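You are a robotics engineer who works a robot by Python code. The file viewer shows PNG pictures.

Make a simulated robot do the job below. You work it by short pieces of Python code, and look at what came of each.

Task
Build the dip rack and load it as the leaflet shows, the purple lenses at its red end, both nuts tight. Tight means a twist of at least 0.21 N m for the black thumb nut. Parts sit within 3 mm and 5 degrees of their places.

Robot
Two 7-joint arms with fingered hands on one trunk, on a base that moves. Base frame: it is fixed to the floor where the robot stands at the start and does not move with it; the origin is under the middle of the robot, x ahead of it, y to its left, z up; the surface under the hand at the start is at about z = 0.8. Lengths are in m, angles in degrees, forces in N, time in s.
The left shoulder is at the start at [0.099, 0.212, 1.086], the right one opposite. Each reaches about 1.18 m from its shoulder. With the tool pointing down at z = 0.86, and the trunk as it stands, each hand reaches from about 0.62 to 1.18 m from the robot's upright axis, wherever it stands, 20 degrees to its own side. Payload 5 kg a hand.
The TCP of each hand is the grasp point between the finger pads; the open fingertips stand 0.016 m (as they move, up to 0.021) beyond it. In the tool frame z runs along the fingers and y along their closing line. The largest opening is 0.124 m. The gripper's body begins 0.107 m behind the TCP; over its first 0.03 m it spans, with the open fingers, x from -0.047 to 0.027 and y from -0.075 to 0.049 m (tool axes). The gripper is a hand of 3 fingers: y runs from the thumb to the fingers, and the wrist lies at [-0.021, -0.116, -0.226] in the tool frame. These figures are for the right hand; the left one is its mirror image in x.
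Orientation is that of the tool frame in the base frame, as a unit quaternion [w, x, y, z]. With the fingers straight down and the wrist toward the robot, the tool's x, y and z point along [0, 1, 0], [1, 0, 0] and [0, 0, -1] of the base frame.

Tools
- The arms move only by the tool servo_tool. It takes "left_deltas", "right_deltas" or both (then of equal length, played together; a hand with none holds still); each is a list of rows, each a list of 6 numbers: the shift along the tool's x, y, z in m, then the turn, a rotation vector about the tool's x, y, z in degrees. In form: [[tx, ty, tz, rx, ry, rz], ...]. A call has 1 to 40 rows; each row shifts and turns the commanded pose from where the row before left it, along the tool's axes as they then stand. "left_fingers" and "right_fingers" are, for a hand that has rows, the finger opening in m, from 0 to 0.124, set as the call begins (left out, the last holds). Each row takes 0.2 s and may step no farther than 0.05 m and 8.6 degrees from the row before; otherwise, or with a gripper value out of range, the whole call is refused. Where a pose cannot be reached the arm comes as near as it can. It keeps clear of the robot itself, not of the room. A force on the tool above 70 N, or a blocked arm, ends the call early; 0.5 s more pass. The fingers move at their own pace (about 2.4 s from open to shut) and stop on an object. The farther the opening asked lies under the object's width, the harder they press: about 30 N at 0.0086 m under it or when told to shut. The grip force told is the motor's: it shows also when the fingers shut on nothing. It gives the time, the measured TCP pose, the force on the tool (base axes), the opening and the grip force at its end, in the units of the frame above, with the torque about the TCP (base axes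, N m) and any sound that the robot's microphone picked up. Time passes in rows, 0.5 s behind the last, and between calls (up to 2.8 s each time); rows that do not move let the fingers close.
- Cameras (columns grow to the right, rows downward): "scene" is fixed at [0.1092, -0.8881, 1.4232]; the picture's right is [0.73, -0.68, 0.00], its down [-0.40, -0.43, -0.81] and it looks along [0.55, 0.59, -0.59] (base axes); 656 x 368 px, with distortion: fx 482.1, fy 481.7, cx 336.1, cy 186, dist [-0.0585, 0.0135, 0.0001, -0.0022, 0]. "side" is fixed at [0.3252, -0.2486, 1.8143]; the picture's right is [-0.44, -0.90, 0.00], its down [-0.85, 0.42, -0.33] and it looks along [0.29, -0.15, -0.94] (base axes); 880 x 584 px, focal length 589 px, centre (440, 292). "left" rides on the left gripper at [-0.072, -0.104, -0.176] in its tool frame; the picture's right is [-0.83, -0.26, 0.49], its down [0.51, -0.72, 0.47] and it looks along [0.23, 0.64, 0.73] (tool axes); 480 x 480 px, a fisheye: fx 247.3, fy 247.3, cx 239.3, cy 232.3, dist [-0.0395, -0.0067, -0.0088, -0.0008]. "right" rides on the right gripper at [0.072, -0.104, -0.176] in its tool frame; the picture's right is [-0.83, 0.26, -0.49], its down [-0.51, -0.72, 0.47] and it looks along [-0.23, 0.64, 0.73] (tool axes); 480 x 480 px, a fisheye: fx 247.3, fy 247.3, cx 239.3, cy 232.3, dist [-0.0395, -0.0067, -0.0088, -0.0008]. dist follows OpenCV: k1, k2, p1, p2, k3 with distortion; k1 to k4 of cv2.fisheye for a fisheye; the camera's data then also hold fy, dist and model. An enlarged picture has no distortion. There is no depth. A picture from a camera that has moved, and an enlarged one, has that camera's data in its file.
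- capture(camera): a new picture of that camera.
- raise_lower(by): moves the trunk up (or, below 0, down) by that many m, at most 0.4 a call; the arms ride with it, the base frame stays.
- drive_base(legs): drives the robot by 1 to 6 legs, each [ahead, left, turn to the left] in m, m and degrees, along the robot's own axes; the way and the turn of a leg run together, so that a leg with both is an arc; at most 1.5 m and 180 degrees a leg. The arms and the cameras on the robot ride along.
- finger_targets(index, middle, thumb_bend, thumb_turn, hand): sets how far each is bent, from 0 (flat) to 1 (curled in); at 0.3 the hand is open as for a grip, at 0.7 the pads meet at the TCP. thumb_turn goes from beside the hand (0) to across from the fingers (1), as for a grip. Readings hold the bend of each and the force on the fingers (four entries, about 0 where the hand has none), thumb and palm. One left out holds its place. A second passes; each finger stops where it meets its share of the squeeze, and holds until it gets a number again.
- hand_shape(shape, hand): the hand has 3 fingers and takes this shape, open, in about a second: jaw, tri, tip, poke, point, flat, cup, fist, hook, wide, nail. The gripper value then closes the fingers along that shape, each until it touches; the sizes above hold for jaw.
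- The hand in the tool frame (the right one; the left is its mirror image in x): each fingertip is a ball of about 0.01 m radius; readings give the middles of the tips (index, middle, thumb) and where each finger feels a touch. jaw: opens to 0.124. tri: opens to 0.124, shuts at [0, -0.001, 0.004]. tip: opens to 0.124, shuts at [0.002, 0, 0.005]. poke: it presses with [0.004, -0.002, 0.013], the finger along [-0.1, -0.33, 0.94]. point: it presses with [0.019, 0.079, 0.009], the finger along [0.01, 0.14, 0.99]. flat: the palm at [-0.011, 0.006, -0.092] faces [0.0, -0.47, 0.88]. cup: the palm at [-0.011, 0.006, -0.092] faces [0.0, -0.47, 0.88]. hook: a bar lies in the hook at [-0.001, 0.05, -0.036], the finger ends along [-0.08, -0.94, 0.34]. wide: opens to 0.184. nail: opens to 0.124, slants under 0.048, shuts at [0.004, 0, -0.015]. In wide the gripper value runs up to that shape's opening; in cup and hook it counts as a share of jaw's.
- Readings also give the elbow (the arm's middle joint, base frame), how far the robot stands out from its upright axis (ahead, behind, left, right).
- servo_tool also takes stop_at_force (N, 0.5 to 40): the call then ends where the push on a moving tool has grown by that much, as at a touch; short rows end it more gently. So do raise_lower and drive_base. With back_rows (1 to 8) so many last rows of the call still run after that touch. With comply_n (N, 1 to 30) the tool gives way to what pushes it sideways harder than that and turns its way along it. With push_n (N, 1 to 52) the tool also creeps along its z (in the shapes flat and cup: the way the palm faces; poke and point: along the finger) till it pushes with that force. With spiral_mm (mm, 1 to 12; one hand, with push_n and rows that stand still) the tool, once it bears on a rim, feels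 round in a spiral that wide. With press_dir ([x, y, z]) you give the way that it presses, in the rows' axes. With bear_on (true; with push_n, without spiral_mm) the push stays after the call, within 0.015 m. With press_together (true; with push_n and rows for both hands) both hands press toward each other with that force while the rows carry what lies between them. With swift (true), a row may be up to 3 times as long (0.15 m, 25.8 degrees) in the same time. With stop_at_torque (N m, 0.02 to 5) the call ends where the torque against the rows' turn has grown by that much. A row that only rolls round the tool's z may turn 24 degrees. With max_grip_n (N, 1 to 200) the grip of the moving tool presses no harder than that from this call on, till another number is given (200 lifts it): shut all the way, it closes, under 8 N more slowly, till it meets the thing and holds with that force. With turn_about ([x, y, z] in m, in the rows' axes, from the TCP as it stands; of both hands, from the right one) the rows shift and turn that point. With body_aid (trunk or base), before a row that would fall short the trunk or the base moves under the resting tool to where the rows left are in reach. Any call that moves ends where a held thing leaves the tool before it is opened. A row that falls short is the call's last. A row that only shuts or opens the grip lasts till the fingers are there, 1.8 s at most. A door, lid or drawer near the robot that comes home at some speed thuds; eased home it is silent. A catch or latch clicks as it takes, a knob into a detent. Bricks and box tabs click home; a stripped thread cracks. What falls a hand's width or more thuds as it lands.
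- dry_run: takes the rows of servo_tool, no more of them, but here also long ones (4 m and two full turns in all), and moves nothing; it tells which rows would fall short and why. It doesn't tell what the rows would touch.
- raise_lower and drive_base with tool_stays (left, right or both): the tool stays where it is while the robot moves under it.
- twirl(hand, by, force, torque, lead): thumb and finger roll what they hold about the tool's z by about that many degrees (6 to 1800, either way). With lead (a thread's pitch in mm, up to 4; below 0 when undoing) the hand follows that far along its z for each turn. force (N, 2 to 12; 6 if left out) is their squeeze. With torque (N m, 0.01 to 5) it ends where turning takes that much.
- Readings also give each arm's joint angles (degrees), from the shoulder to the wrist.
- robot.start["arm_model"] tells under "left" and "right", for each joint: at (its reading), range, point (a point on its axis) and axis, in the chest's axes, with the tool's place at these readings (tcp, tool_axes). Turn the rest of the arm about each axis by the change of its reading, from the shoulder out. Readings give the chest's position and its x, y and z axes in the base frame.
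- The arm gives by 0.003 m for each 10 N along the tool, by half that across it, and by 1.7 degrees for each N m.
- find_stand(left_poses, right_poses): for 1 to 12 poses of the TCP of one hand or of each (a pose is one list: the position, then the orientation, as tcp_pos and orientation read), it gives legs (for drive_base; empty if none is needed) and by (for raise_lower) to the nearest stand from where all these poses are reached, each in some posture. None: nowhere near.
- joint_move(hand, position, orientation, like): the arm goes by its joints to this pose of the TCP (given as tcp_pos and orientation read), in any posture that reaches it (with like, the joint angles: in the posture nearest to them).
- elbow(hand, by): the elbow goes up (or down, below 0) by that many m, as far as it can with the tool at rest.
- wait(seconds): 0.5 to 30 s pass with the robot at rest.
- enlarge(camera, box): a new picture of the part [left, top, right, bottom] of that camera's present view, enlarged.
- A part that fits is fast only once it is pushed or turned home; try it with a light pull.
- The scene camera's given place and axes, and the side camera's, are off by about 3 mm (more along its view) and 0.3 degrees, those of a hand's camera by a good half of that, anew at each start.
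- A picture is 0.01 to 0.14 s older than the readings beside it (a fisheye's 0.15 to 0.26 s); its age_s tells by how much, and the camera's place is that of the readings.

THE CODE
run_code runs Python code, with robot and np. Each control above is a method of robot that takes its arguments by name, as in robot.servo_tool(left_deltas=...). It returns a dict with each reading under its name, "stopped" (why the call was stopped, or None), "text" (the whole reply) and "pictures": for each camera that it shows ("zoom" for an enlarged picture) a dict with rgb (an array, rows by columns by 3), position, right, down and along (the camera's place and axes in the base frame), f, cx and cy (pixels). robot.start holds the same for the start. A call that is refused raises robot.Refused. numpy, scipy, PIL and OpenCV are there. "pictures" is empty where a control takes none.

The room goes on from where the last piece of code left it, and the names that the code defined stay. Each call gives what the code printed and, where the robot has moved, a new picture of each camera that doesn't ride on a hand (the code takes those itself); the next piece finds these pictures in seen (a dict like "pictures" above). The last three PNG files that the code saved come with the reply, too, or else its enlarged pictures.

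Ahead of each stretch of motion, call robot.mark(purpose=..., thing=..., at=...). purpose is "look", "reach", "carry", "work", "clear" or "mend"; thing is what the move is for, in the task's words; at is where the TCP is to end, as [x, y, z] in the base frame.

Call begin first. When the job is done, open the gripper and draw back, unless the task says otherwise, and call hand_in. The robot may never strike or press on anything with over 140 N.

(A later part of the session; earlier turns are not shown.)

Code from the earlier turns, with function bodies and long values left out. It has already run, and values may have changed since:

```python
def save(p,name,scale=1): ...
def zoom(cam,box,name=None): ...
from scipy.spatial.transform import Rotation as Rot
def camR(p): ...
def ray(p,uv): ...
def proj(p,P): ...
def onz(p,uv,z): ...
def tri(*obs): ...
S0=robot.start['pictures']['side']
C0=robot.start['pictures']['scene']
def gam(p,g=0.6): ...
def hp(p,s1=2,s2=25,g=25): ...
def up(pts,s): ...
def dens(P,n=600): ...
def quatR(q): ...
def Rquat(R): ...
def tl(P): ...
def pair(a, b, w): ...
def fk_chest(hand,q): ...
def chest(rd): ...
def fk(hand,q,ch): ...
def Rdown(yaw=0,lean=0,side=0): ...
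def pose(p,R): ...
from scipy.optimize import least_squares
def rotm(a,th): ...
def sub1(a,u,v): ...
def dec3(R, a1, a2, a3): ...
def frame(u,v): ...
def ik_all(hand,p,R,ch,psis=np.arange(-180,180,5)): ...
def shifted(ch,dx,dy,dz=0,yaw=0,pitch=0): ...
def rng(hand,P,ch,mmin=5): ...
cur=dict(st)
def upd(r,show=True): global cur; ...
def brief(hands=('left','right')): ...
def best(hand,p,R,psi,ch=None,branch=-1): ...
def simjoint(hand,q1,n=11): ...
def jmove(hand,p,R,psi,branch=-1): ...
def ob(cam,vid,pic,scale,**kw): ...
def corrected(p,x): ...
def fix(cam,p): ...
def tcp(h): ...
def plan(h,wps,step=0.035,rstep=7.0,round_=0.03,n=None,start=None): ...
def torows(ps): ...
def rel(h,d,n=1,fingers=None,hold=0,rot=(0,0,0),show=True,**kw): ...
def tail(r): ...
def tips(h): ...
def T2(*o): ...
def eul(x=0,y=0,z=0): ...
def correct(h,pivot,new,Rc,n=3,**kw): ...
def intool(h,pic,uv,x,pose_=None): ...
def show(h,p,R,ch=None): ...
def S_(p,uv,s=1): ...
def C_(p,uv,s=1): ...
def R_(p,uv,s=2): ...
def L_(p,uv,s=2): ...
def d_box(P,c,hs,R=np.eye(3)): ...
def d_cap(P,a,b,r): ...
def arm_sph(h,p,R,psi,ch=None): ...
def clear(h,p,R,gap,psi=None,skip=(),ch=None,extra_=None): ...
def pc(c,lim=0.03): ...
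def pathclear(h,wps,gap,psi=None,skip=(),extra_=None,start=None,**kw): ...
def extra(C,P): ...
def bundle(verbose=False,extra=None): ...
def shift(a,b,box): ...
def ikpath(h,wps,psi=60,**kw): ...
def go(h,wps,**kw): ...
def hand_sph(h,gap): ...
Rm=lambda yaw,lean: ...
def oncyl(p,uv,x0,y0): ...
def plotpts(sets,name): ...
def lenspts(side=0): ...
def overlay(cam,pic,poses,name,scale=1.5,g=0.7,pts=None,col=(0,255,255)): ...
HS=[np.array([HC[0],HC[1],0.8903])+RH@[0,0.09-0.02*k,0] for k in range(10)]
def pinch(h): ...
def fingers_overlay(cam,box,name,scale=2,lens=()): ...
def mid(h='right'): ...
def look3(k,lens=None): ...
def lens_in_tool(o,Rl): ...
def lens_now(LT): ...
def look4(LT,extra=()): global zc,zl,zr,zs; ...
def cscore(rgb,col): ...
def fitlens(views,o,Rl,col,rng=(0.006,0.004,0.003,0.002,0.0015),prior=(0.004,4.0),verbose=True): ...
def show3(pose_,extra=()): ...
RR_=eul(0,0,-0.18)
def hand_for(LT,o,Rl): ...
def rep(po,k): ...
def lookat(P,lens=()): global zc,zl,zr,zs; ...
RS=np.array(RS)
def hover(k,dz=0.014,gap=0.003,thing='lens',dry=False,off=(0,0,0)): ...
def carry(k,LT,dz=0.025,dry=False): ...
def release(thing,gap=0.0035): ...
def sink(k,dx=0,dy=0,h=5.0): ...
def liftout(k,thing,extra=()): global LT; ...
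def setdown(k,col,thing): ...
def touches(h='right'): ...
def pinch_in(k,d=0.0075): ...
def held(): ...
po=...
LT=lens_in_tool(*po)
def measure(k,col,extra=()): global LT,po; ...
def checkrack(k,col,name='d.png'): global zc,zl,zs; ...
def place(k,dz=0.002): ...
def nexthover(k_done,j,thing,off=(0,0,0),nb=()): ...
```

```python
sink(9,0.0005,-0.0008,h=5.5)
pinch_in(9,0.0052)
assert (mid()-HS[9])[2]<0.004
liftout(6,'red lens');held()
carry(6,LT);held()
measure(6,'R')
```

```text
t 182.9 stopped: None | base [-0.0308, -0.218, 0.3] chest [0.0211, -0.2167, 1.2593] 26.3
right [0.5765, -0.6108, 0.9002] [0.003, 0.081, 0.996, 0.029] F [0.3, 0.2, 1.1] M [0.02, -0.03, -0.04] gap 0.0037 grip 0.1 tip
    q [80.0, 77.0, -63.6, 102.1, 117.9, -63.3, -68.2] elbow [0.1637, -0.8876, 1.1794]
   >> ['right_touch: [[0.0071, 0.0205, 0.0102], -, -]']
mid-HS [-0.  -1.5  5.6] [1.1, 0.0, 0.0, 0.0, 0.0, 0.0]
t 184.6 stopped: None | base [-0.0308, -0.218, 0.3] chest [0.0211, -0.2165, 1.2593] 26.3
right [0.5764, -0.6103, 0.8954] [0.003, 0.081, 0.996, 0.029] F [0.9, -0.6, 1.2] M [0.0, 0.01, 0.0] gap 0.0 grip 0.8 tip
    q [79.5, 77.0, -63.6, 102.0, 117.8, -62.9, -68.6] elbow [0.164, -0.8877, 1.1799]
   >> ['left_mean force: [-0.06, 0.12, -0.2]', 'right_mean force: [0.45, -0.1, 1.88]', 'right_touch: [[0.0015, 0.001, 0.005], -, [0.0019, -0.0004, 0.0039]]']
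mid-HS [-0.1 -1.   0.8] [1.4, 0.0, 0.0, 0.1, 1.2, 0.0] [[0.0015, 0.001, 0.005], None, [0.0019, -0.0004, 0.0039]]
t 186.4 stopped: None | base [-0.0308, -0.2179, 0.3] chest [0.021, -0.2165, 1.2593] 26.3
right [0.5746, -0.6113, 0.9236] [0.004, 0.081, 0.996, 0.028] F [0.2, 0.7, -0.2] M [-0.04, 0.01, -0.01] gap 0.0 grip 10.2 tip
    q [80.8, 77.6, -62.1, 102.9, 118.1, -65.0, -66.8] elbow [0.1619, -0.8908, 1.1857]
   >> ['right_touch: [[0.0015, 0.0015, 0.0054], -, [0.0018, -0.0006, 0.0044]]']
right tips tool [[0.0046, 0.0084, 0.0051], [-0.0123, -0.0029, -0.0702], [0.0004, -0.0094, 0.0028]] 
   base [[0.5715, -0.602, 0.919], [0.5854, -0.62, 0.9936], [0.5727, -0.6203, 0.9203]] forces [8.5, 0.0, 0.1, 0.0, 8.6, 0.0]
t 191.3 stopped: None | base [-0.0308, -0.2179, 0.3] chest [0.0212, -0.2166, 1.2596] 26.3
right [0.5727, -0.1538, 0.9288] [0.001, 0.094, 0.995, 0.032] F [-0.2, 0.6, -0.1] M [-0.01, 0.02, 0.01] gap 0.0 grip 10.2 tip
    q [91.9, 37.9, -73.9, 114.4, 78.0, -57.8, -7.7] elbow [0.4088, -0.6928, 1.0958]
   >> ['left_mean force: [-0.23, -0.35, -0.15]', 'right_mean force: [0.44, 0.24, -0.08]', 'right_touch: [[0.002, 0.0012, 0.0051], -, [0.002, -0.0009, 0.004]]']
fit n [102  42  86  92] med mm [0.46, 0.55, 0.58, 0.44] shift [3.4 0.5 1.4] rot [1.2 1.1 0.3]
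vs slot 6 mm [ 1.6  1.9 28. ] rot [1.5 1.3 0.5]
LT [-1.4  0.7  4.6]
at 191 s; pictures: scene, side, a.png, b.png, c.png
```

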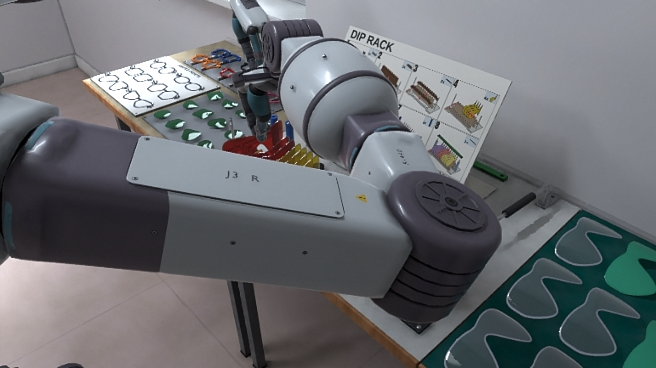

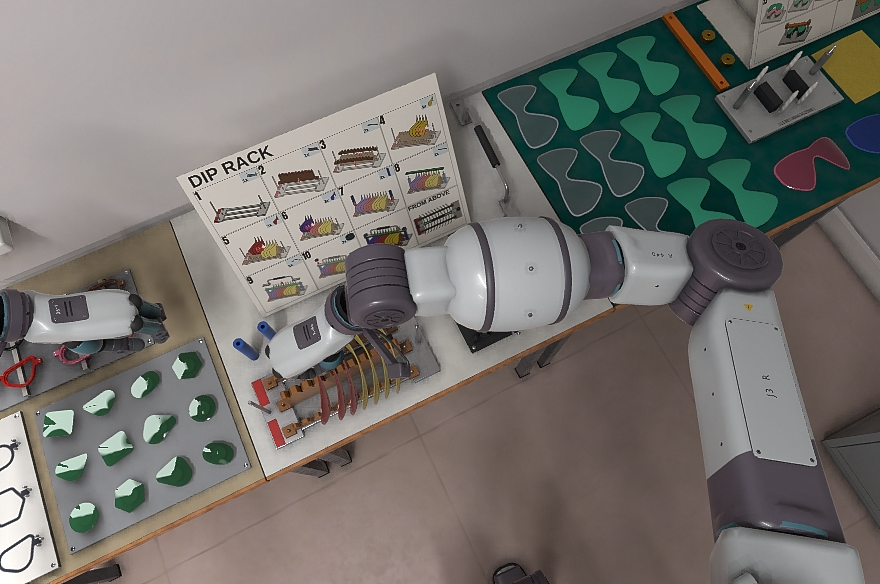

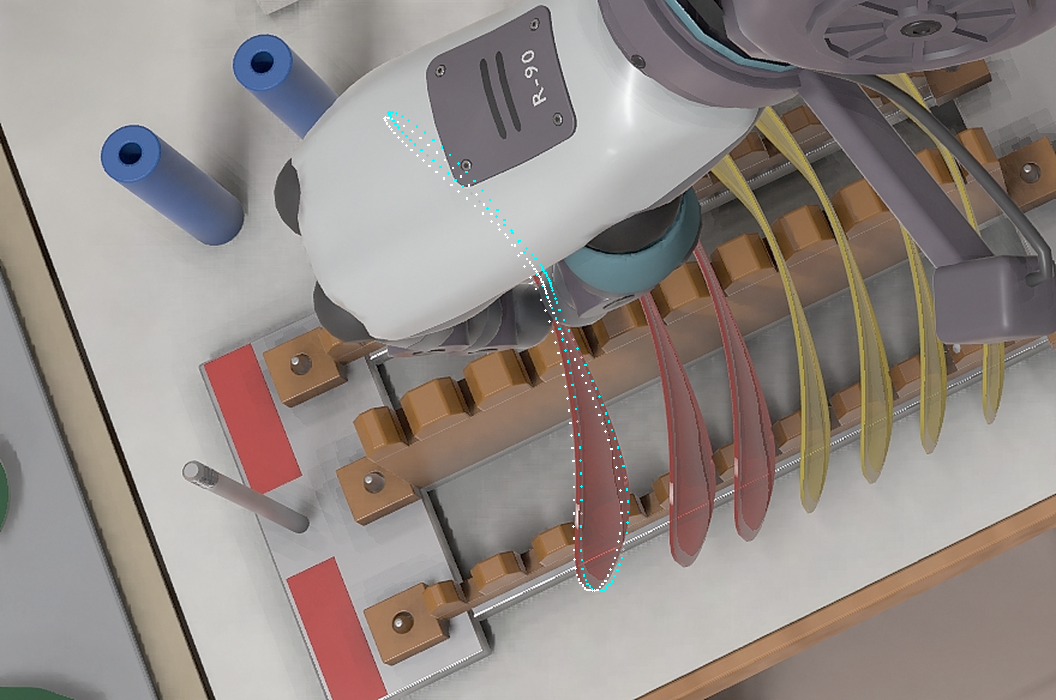

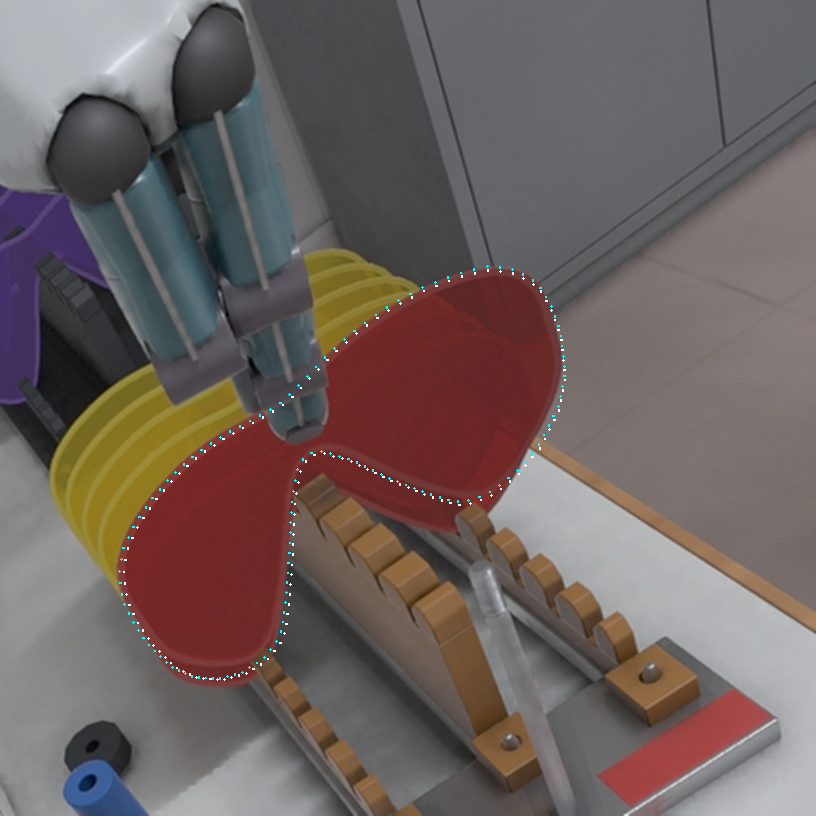

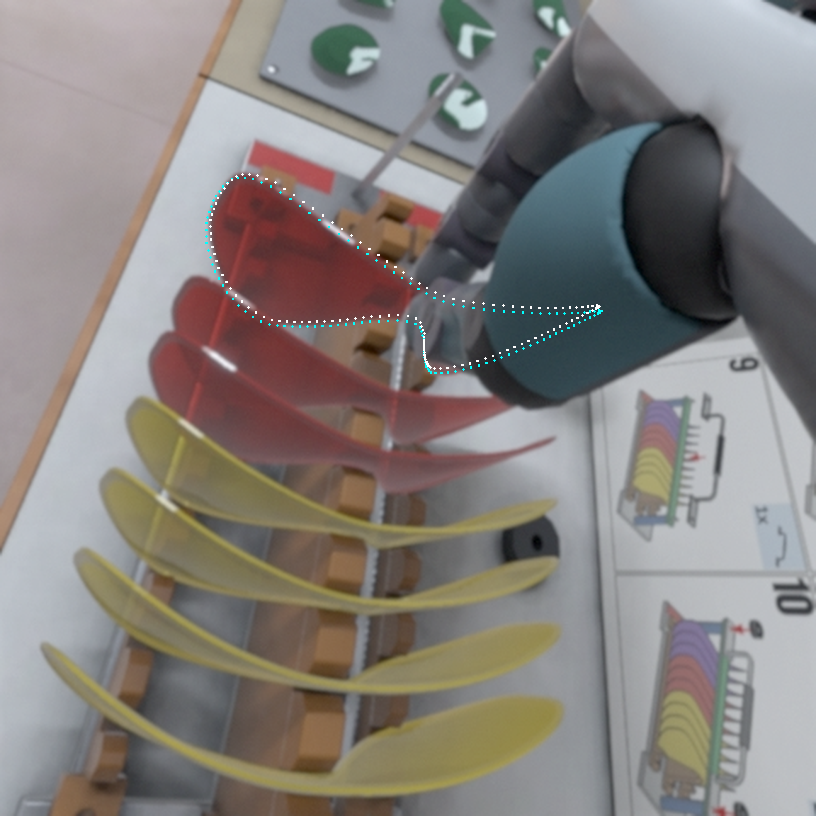

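```python
po=(po[0]+[-0.001,0,0],eul(0,-0.7,0)@po[1]);LT=lens_in_tool(*po)
place(6,0.003);measure(6,'R')
```

```text
t 193.1 stopped: None | base [-0.0308, -0.218, 0.3] chest [0.0211, -0.2166, 1.2596] 26.3
right [0.5742, -0.1577, 0.9041] [0.009, 0.099, 0.995, 0.022] F [-0.3, -0.2, 1.0] M [-0.02, -0.03, -0.01] gap 0.0009 grip 10.3 tip
    q [90.5, 37.8, -75.1, 114.2, 74.7, -57.3, -7.1] elbow [0.4037, -0.6949, 1.0838]
   >> ['left_mean force: [-0.18, -0.2, -0.08]', 'right_mean force: [0.23, 0.11, -0.35]', 'right_touch: [[0.0015, 0.0009, 0.0054], -, [0.0029, -0.0007, 0.0038]]']
fit n [95 86 50 59] med mm [0.26, 0.68, 0.5, 0.38] shift [-1.6  0.2  0.4] rot [ 0.1  0.2 -1. ]
vs slot 6 mm [ 0.6 -1.9  3.7] rot [ 0.4  0.1 -1. ]
LT [1.2 0.4 4.2]
at 193 s; pictures: scene, side, a.png, b.png, c.png
```

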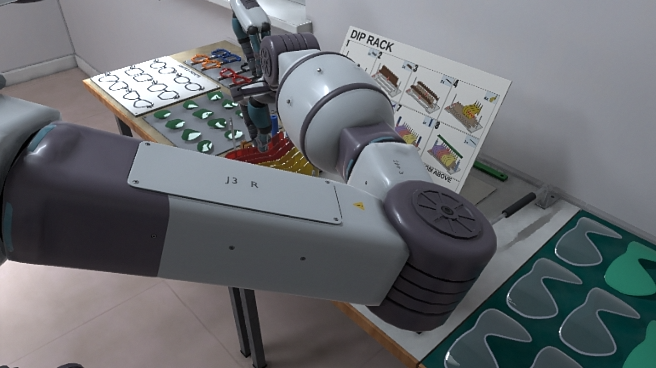

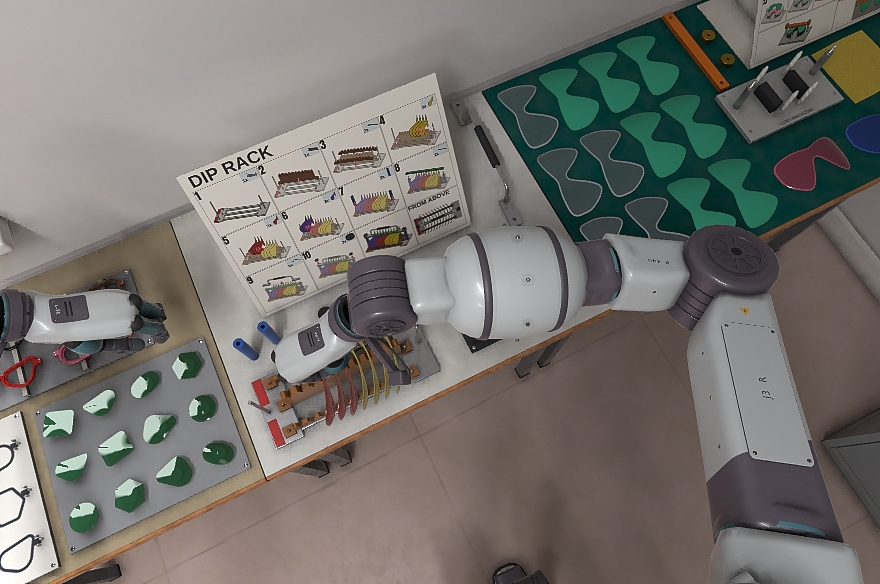

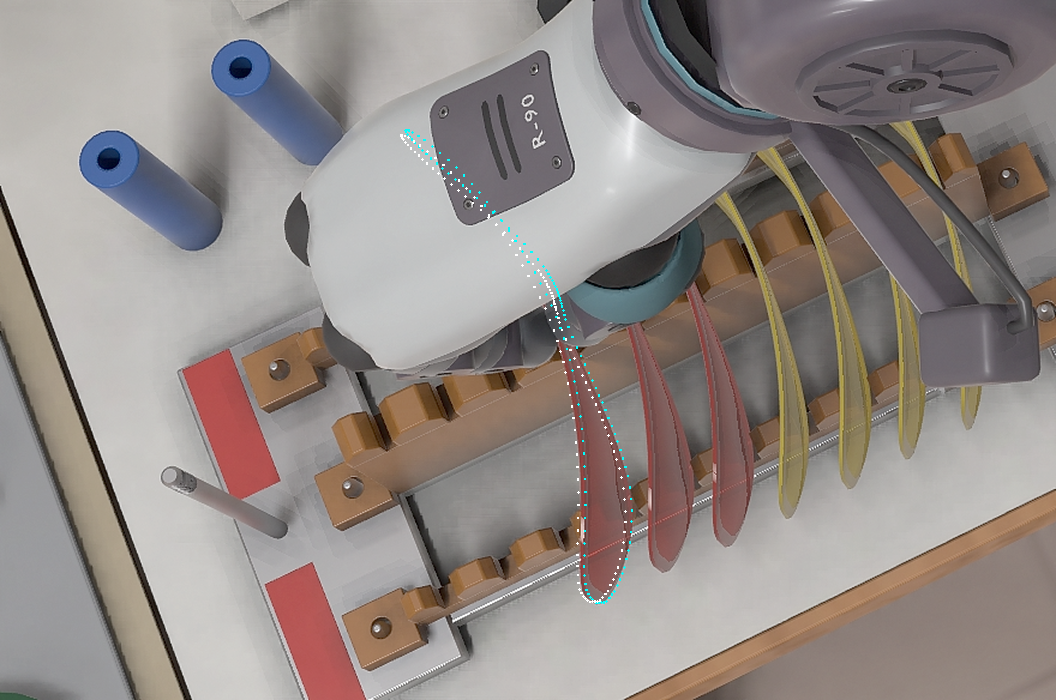

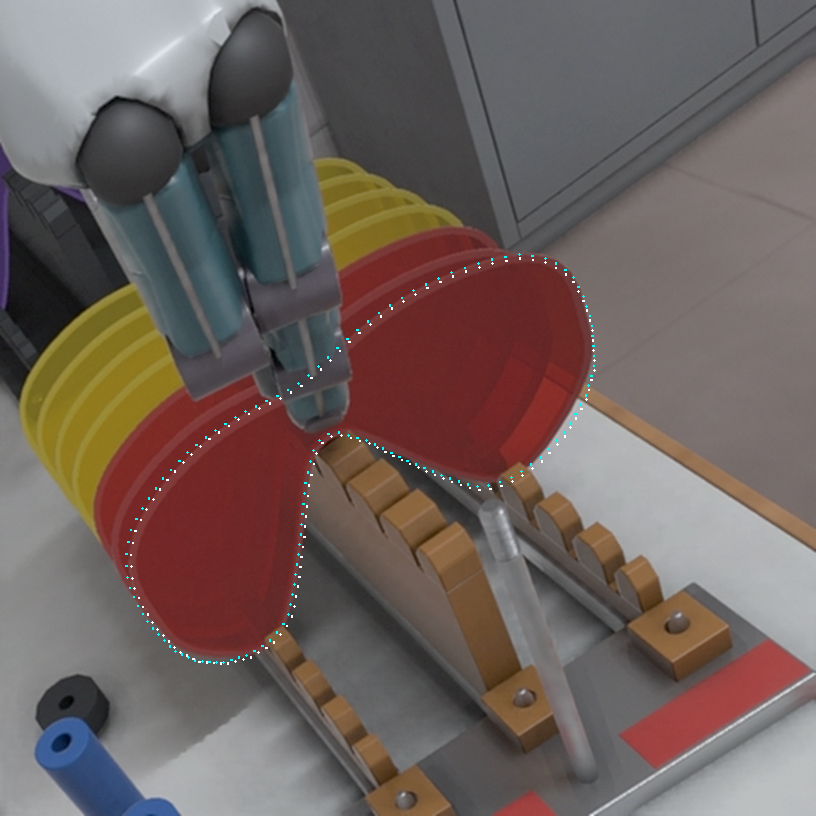

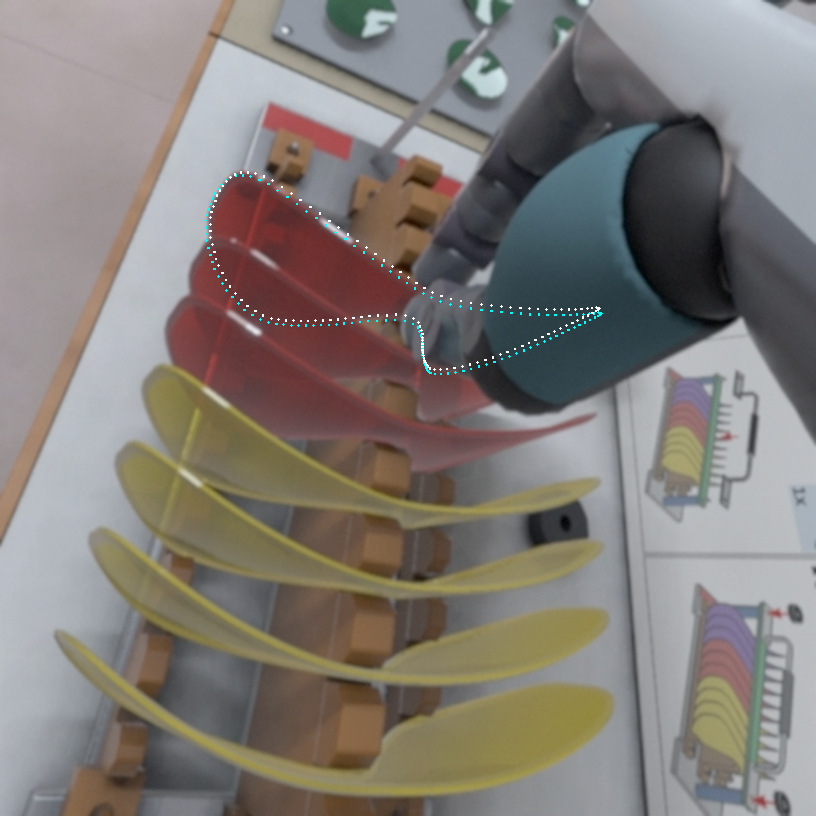

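```python
def release(thing,gap=0.0035,d=(0,0.001,-0.0005)):
    p,R=tcp('right');d=np.array(d)
    robot.mark(purpose='clear',thing=thing,at=(p+[0,0,0.02]).tolist())
    rows=torows([(p,R),(p+d,R),(p+d,R),(p+d+[0,0,0.006],R),(p+d+[0,0,0.020],R)])
    r=robot.servo_tool(right_deltas=rows,right_fingers=gap);upd(r,False);brief(['right'])
    print('finger forces',cur['right_finger forces'])
    assert cur['right_finger_force']<1.0
release('red lens',d=(0,0.0018,-0.001))
nexthover(6,3,'purple lens',off=(0,0.0005,0))
```

```text
t 194.4 stopped: None | base [-0.0308, -0.2179, 0.3] chest [0.0211, -0.2165, 1.2596] 26.3
right [0.5734, -0.157, 0.9218] [0.01, 0.099, 0.995, 0.022] F [0.2, 0.0, -1.0] M [0.03, -0.05, 0.01] gap 0.0041 grip 0.1 tip
    q [91.6, 37.9, -74.2, 114.8, 75.7, -58.5, -6.5] elbow [0.4065, -0.6944, 1.0894]
finger forces [0.7, 0.1, 0.0, 0.0, 0.9, 0.0]
t 197.9 stopped: None | base [-0.0308, -0.218, 0.3] chest [0.0209, -0.2167, 1.2592] 26.3
right [0.5777, -0.4883, 0.9115] [0.003, 0.079, 0.996, 0.031] F [0.4, -1.1, 0.3] M [0.0, -0.04, -0.03] gap 0.0045 grip 0.0 tip
    q [82.6, 69.9, -64.5, 110.5, 108.0, -59.6, -51.5] elbow [0.2096, -0.8632, 1.154]
   >> ['left_mean force: [0.41, 0.21, 0.23]', 'right_mean force: [0.03, 0.05, -0.35]']
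mid-HS [ 0.8  1.  16.9]
right tips tool [[0.0031, 0.0114, 0.0051], [-0.0123, -0.0049, -0.057], [0.0005, -0.0123, 0.0037]] 
   base [[0.5765, -0.4763, 0.9071], [0.5885, -0.4986, 0.9681], [0.5753, -0.5001, 0.907]] forces [0.1, 0.0, 0.0, 0.0, 0.0, 0.1]
fit n [144   8] med mm [0.33, 0.12] shift [  0.4 -10.    9.5] rot [-5.3  2.4 -0.7]
vs slot 6 mm [ 0.4 -9.   9.5] rot [-5.3  2.4 -0.7]
at 198 s; pictures: scene, side, b.png, c.png, a.png
```

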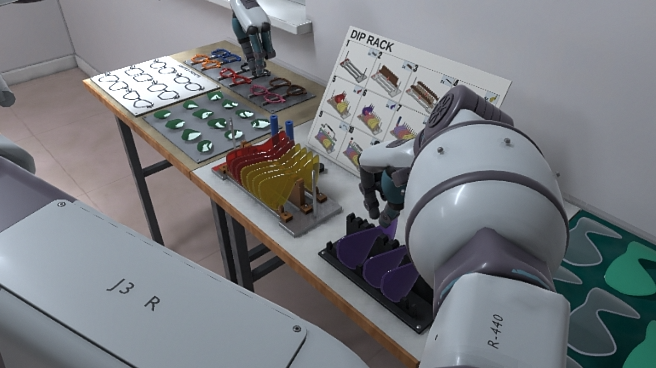

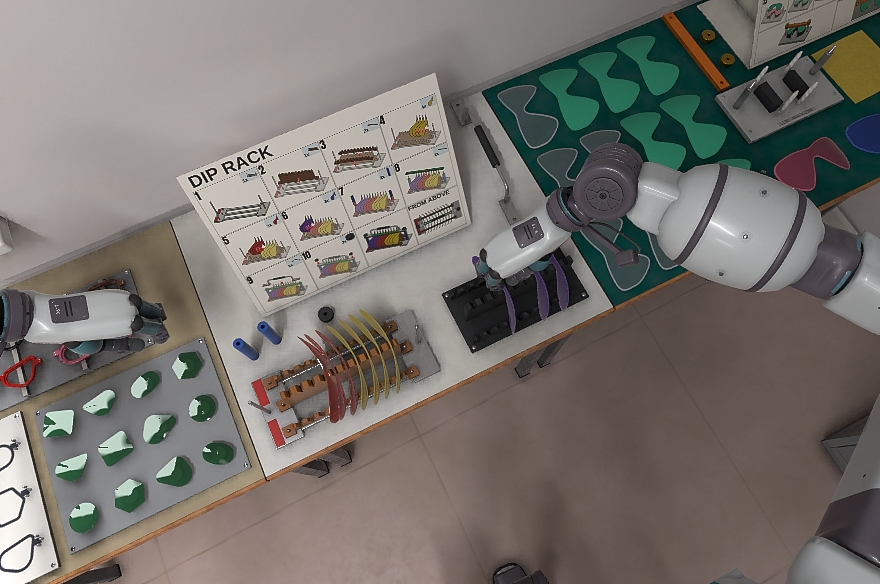

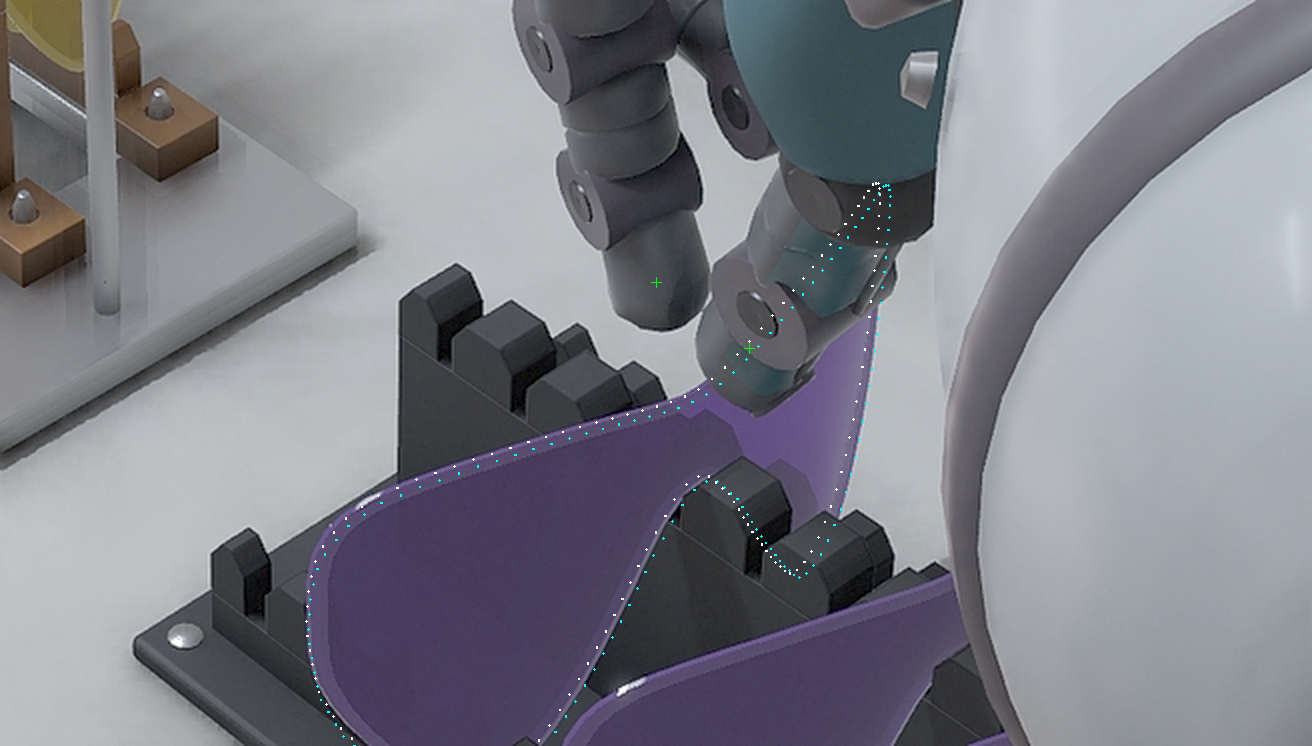

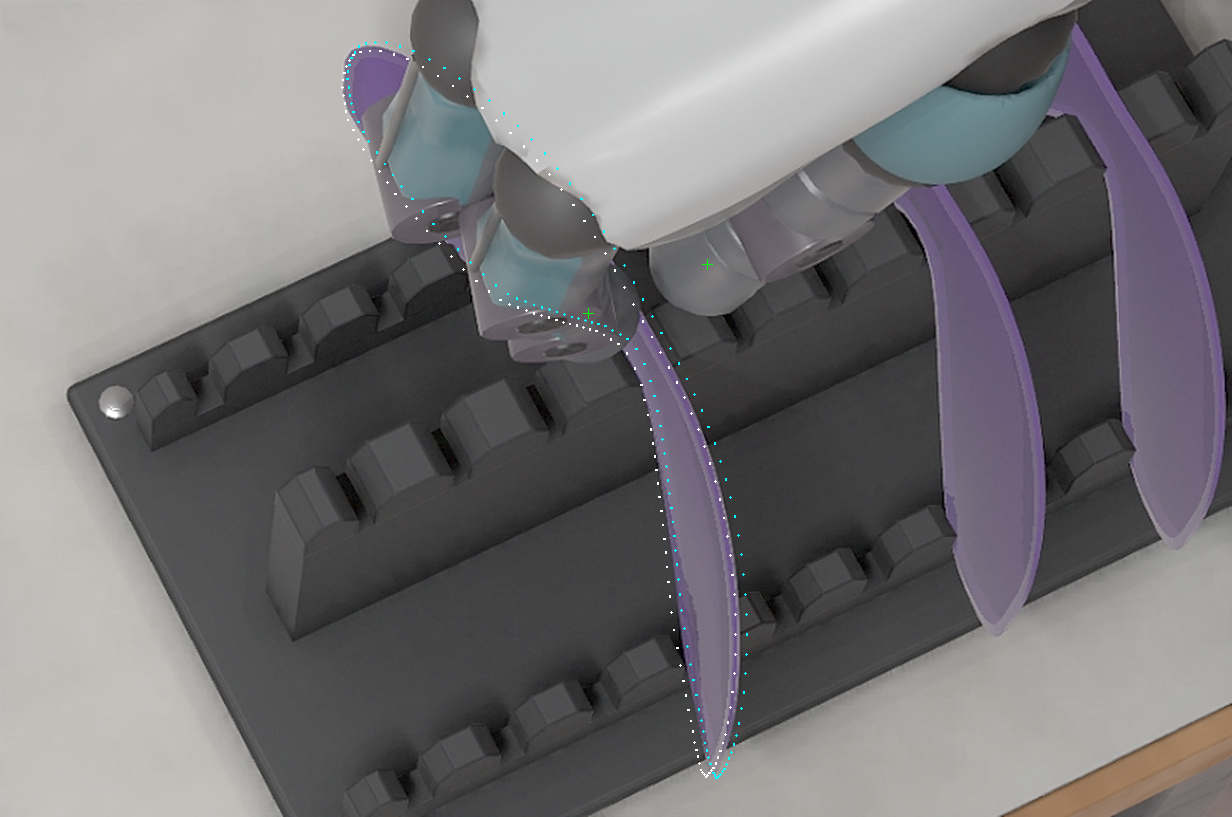

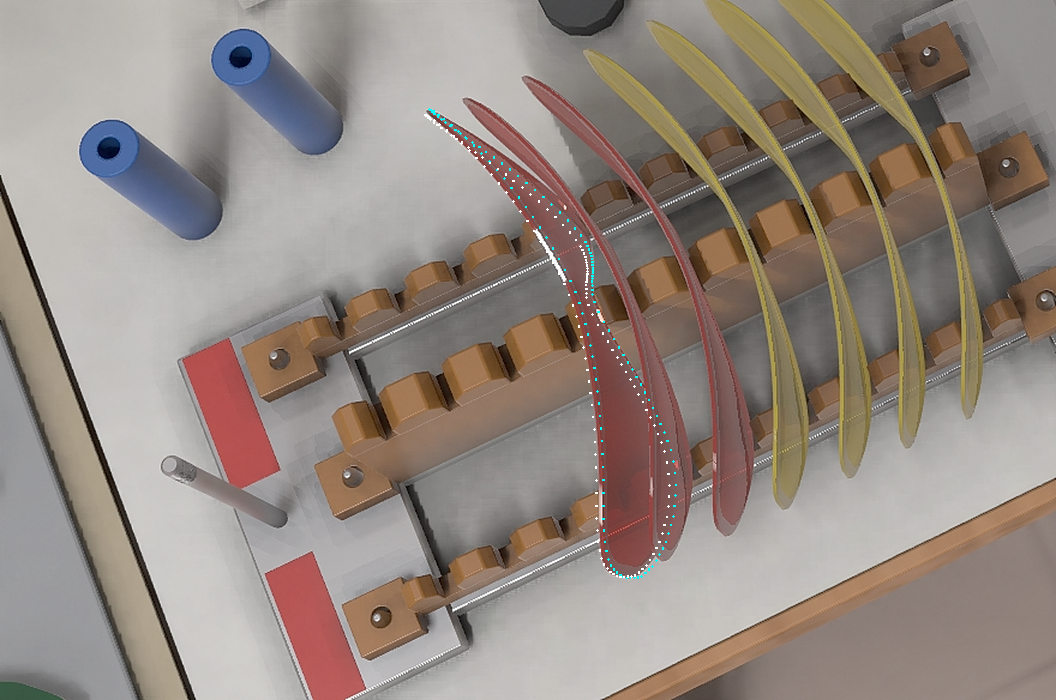

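```python
P=RS[6]+[0,0.0,-0.03]
u,v=proj(C0,P)[0];zc=zoom('scene',[int(u-55),int(v-35),int(u+55),int(v+35)]);overlay('scene',zc,[],'a.png',2,0.6)
Lc=robot.capture(camera='left')['pictures']['left'];u,v=proj(Lc,P)[0];w=int(0.09/np.linalg.norm(P-Lc['position'])*247)
zl=zoom('left',[int(u-w),int(v-w),int(u+w),int(v+w)]);overlay('left',zl,[],'b.png',2.2,0.6)
u,v=proj(S0,P)[0];zs=zoom('side',[int(u-60),int(v-55),int(u+60),int(v+55)]);overlay('side',zs,[],'c.png',1.6,0.6)
```

```text
at 198 s; pictures: a.png, b.png, c.png
```

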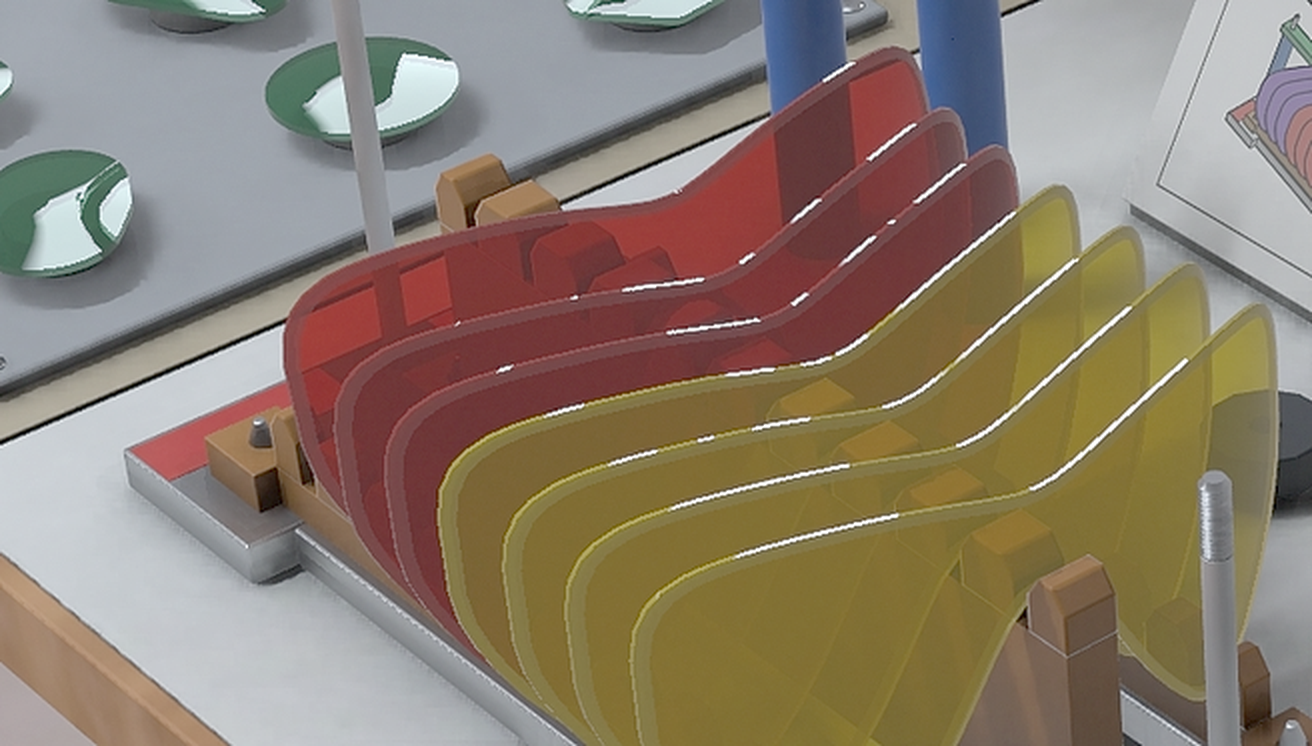

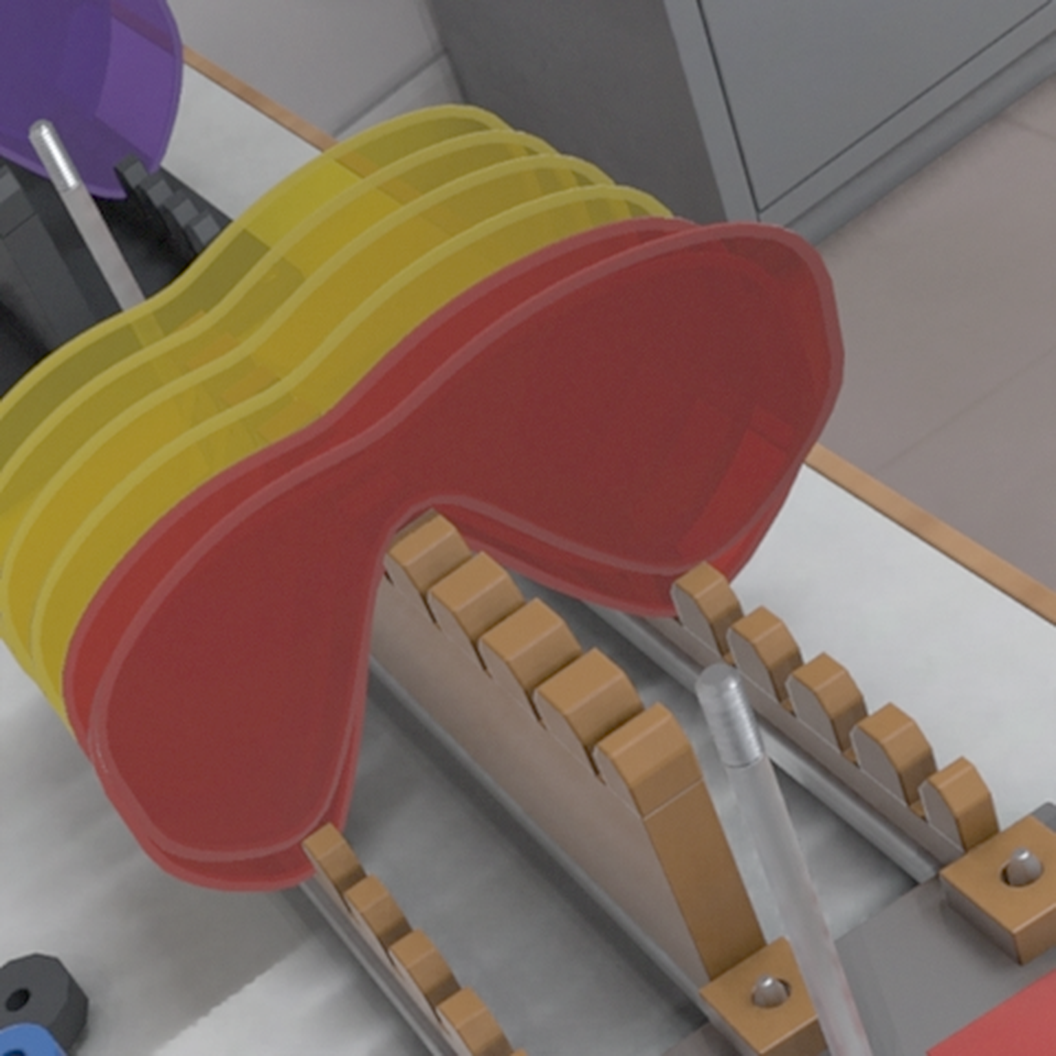

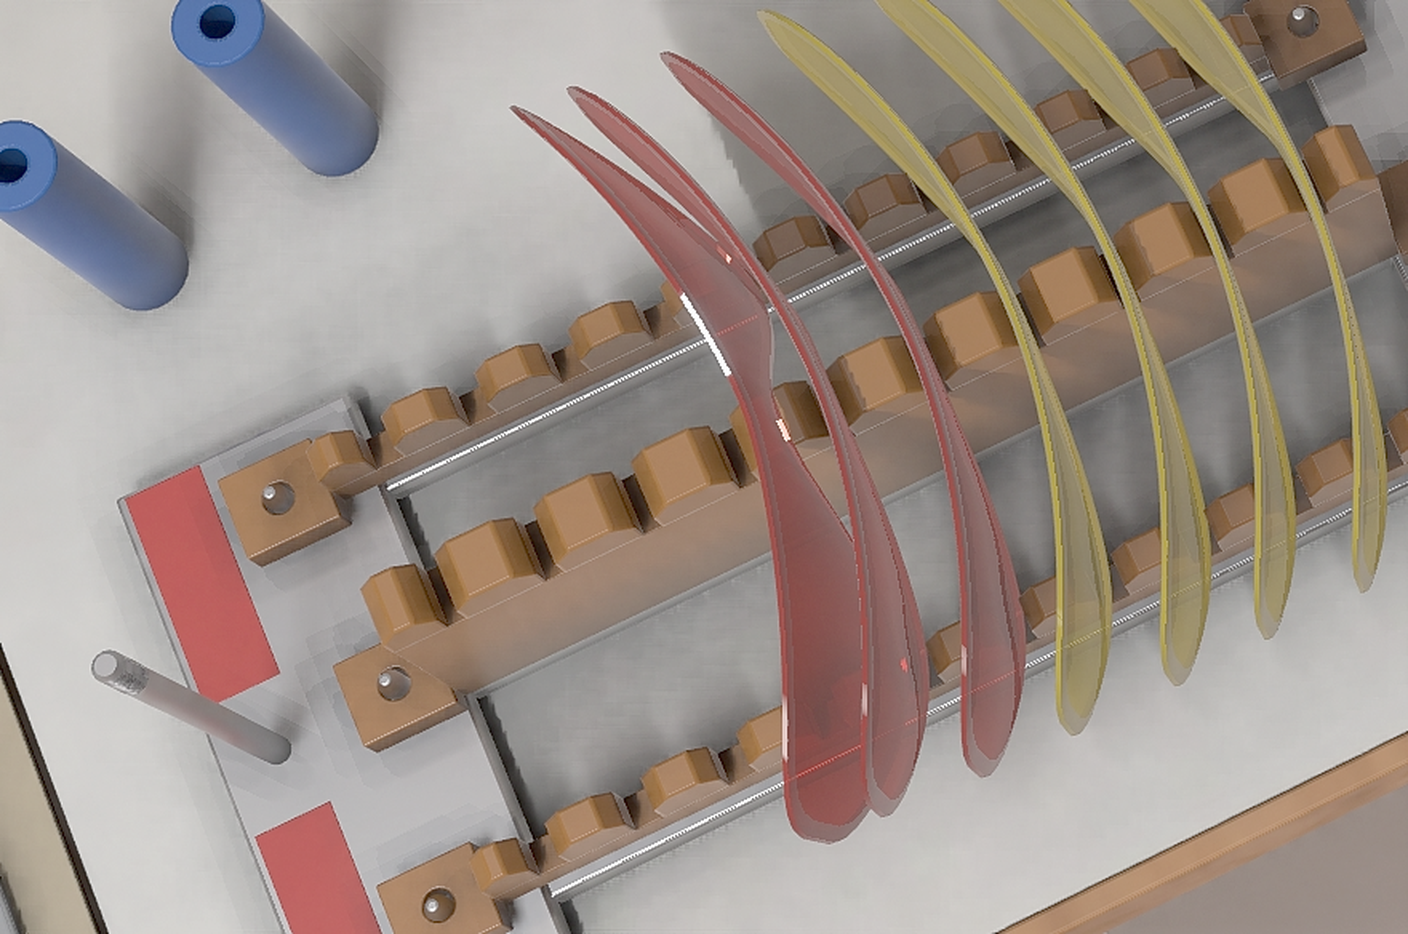

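```python
def clickfit(obs,o,Rl):
    Ld=lenspts(0);Ld=np.concatenate([Ld+(np.roll(Ld,-1,0)-Ld)*f for f in np.arange(0,1,0.2)])
    def res(x):
        oo=o+x[:3];RR=Rot.from_rotvec(x[3:]).as_matrix()@Rl;P=oo+Ld@RR.T;out=[]
        for cam,pic,s,pts in obs:
            fp=fix(cam,pic);uv=proj(fp,P);pp=np.linalg.norm(proj(fp,oo+0.001*np.array(fp['right']))[0]-proj(fp,oo)[0])
            q=(np.array(pts)+.5)/s-.5;d=np.linalg.norm(q[:,None]-uv[None],axis=2).min(1)/pp;out+=list(d)
        return np.array(out)
    s=least_squares(res,np.zeros(6),x_scale=[.001]*3+[.02]*3,loss='soft_l1',diff_step=None)
    print('rms mm',np.sqrt(np.mean(s.fun**2)).round(2));return o+s.x[:3],Rot.from_rotvec(s.x[3:]).as_matrix()@Rl
obs=[('scene',zc,2,[(290,320),(330,275),(400,250),(500,222),(600,208),(680,192),(750,135),(820,85),(890,48),(915,70),(284,350),(295,430)]),
('left',zl,2.2,[(745,224),(800,235),(835,290),(843,370),(805,460),(640,572),(560,545),(490,512),(440,499),(400,517),(380,560),(365,680),(350,770),(320,830),(250,862),(180,858),(130,815),(90,730),(108,660),(180,555),(270,480),(370,428),(450,345),(550,278),(650,238)]),
('side',zs,1.6,[(513,107),(600,195),(684,296),(728,375),(760,460),(778,560),(785,700),(787,810),(830,840),(865,815),(600,160),(690,225),(765,305),(774,370),(790,440),(850,530)])]
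pm=clickfit(obs,RS[6]+[0,-0.007,0.01],eul(-7,0,0)@RR_);rep(pm,6)
overlay('scene',zc,[pm],'a.png',1.6,0.6);overlay('left',zl,[pm],'b.png',1.8,0.6);overlay('side',zs,[pm],'c.png',1.3,0.6)
```

```text
rms mm 0.73
vs slot 6 mm [-1.5 -9.6 12.1] rot [-6.9  0.5 -1.2]
at 198 s; pictures: a.png, b.png, c.png
```

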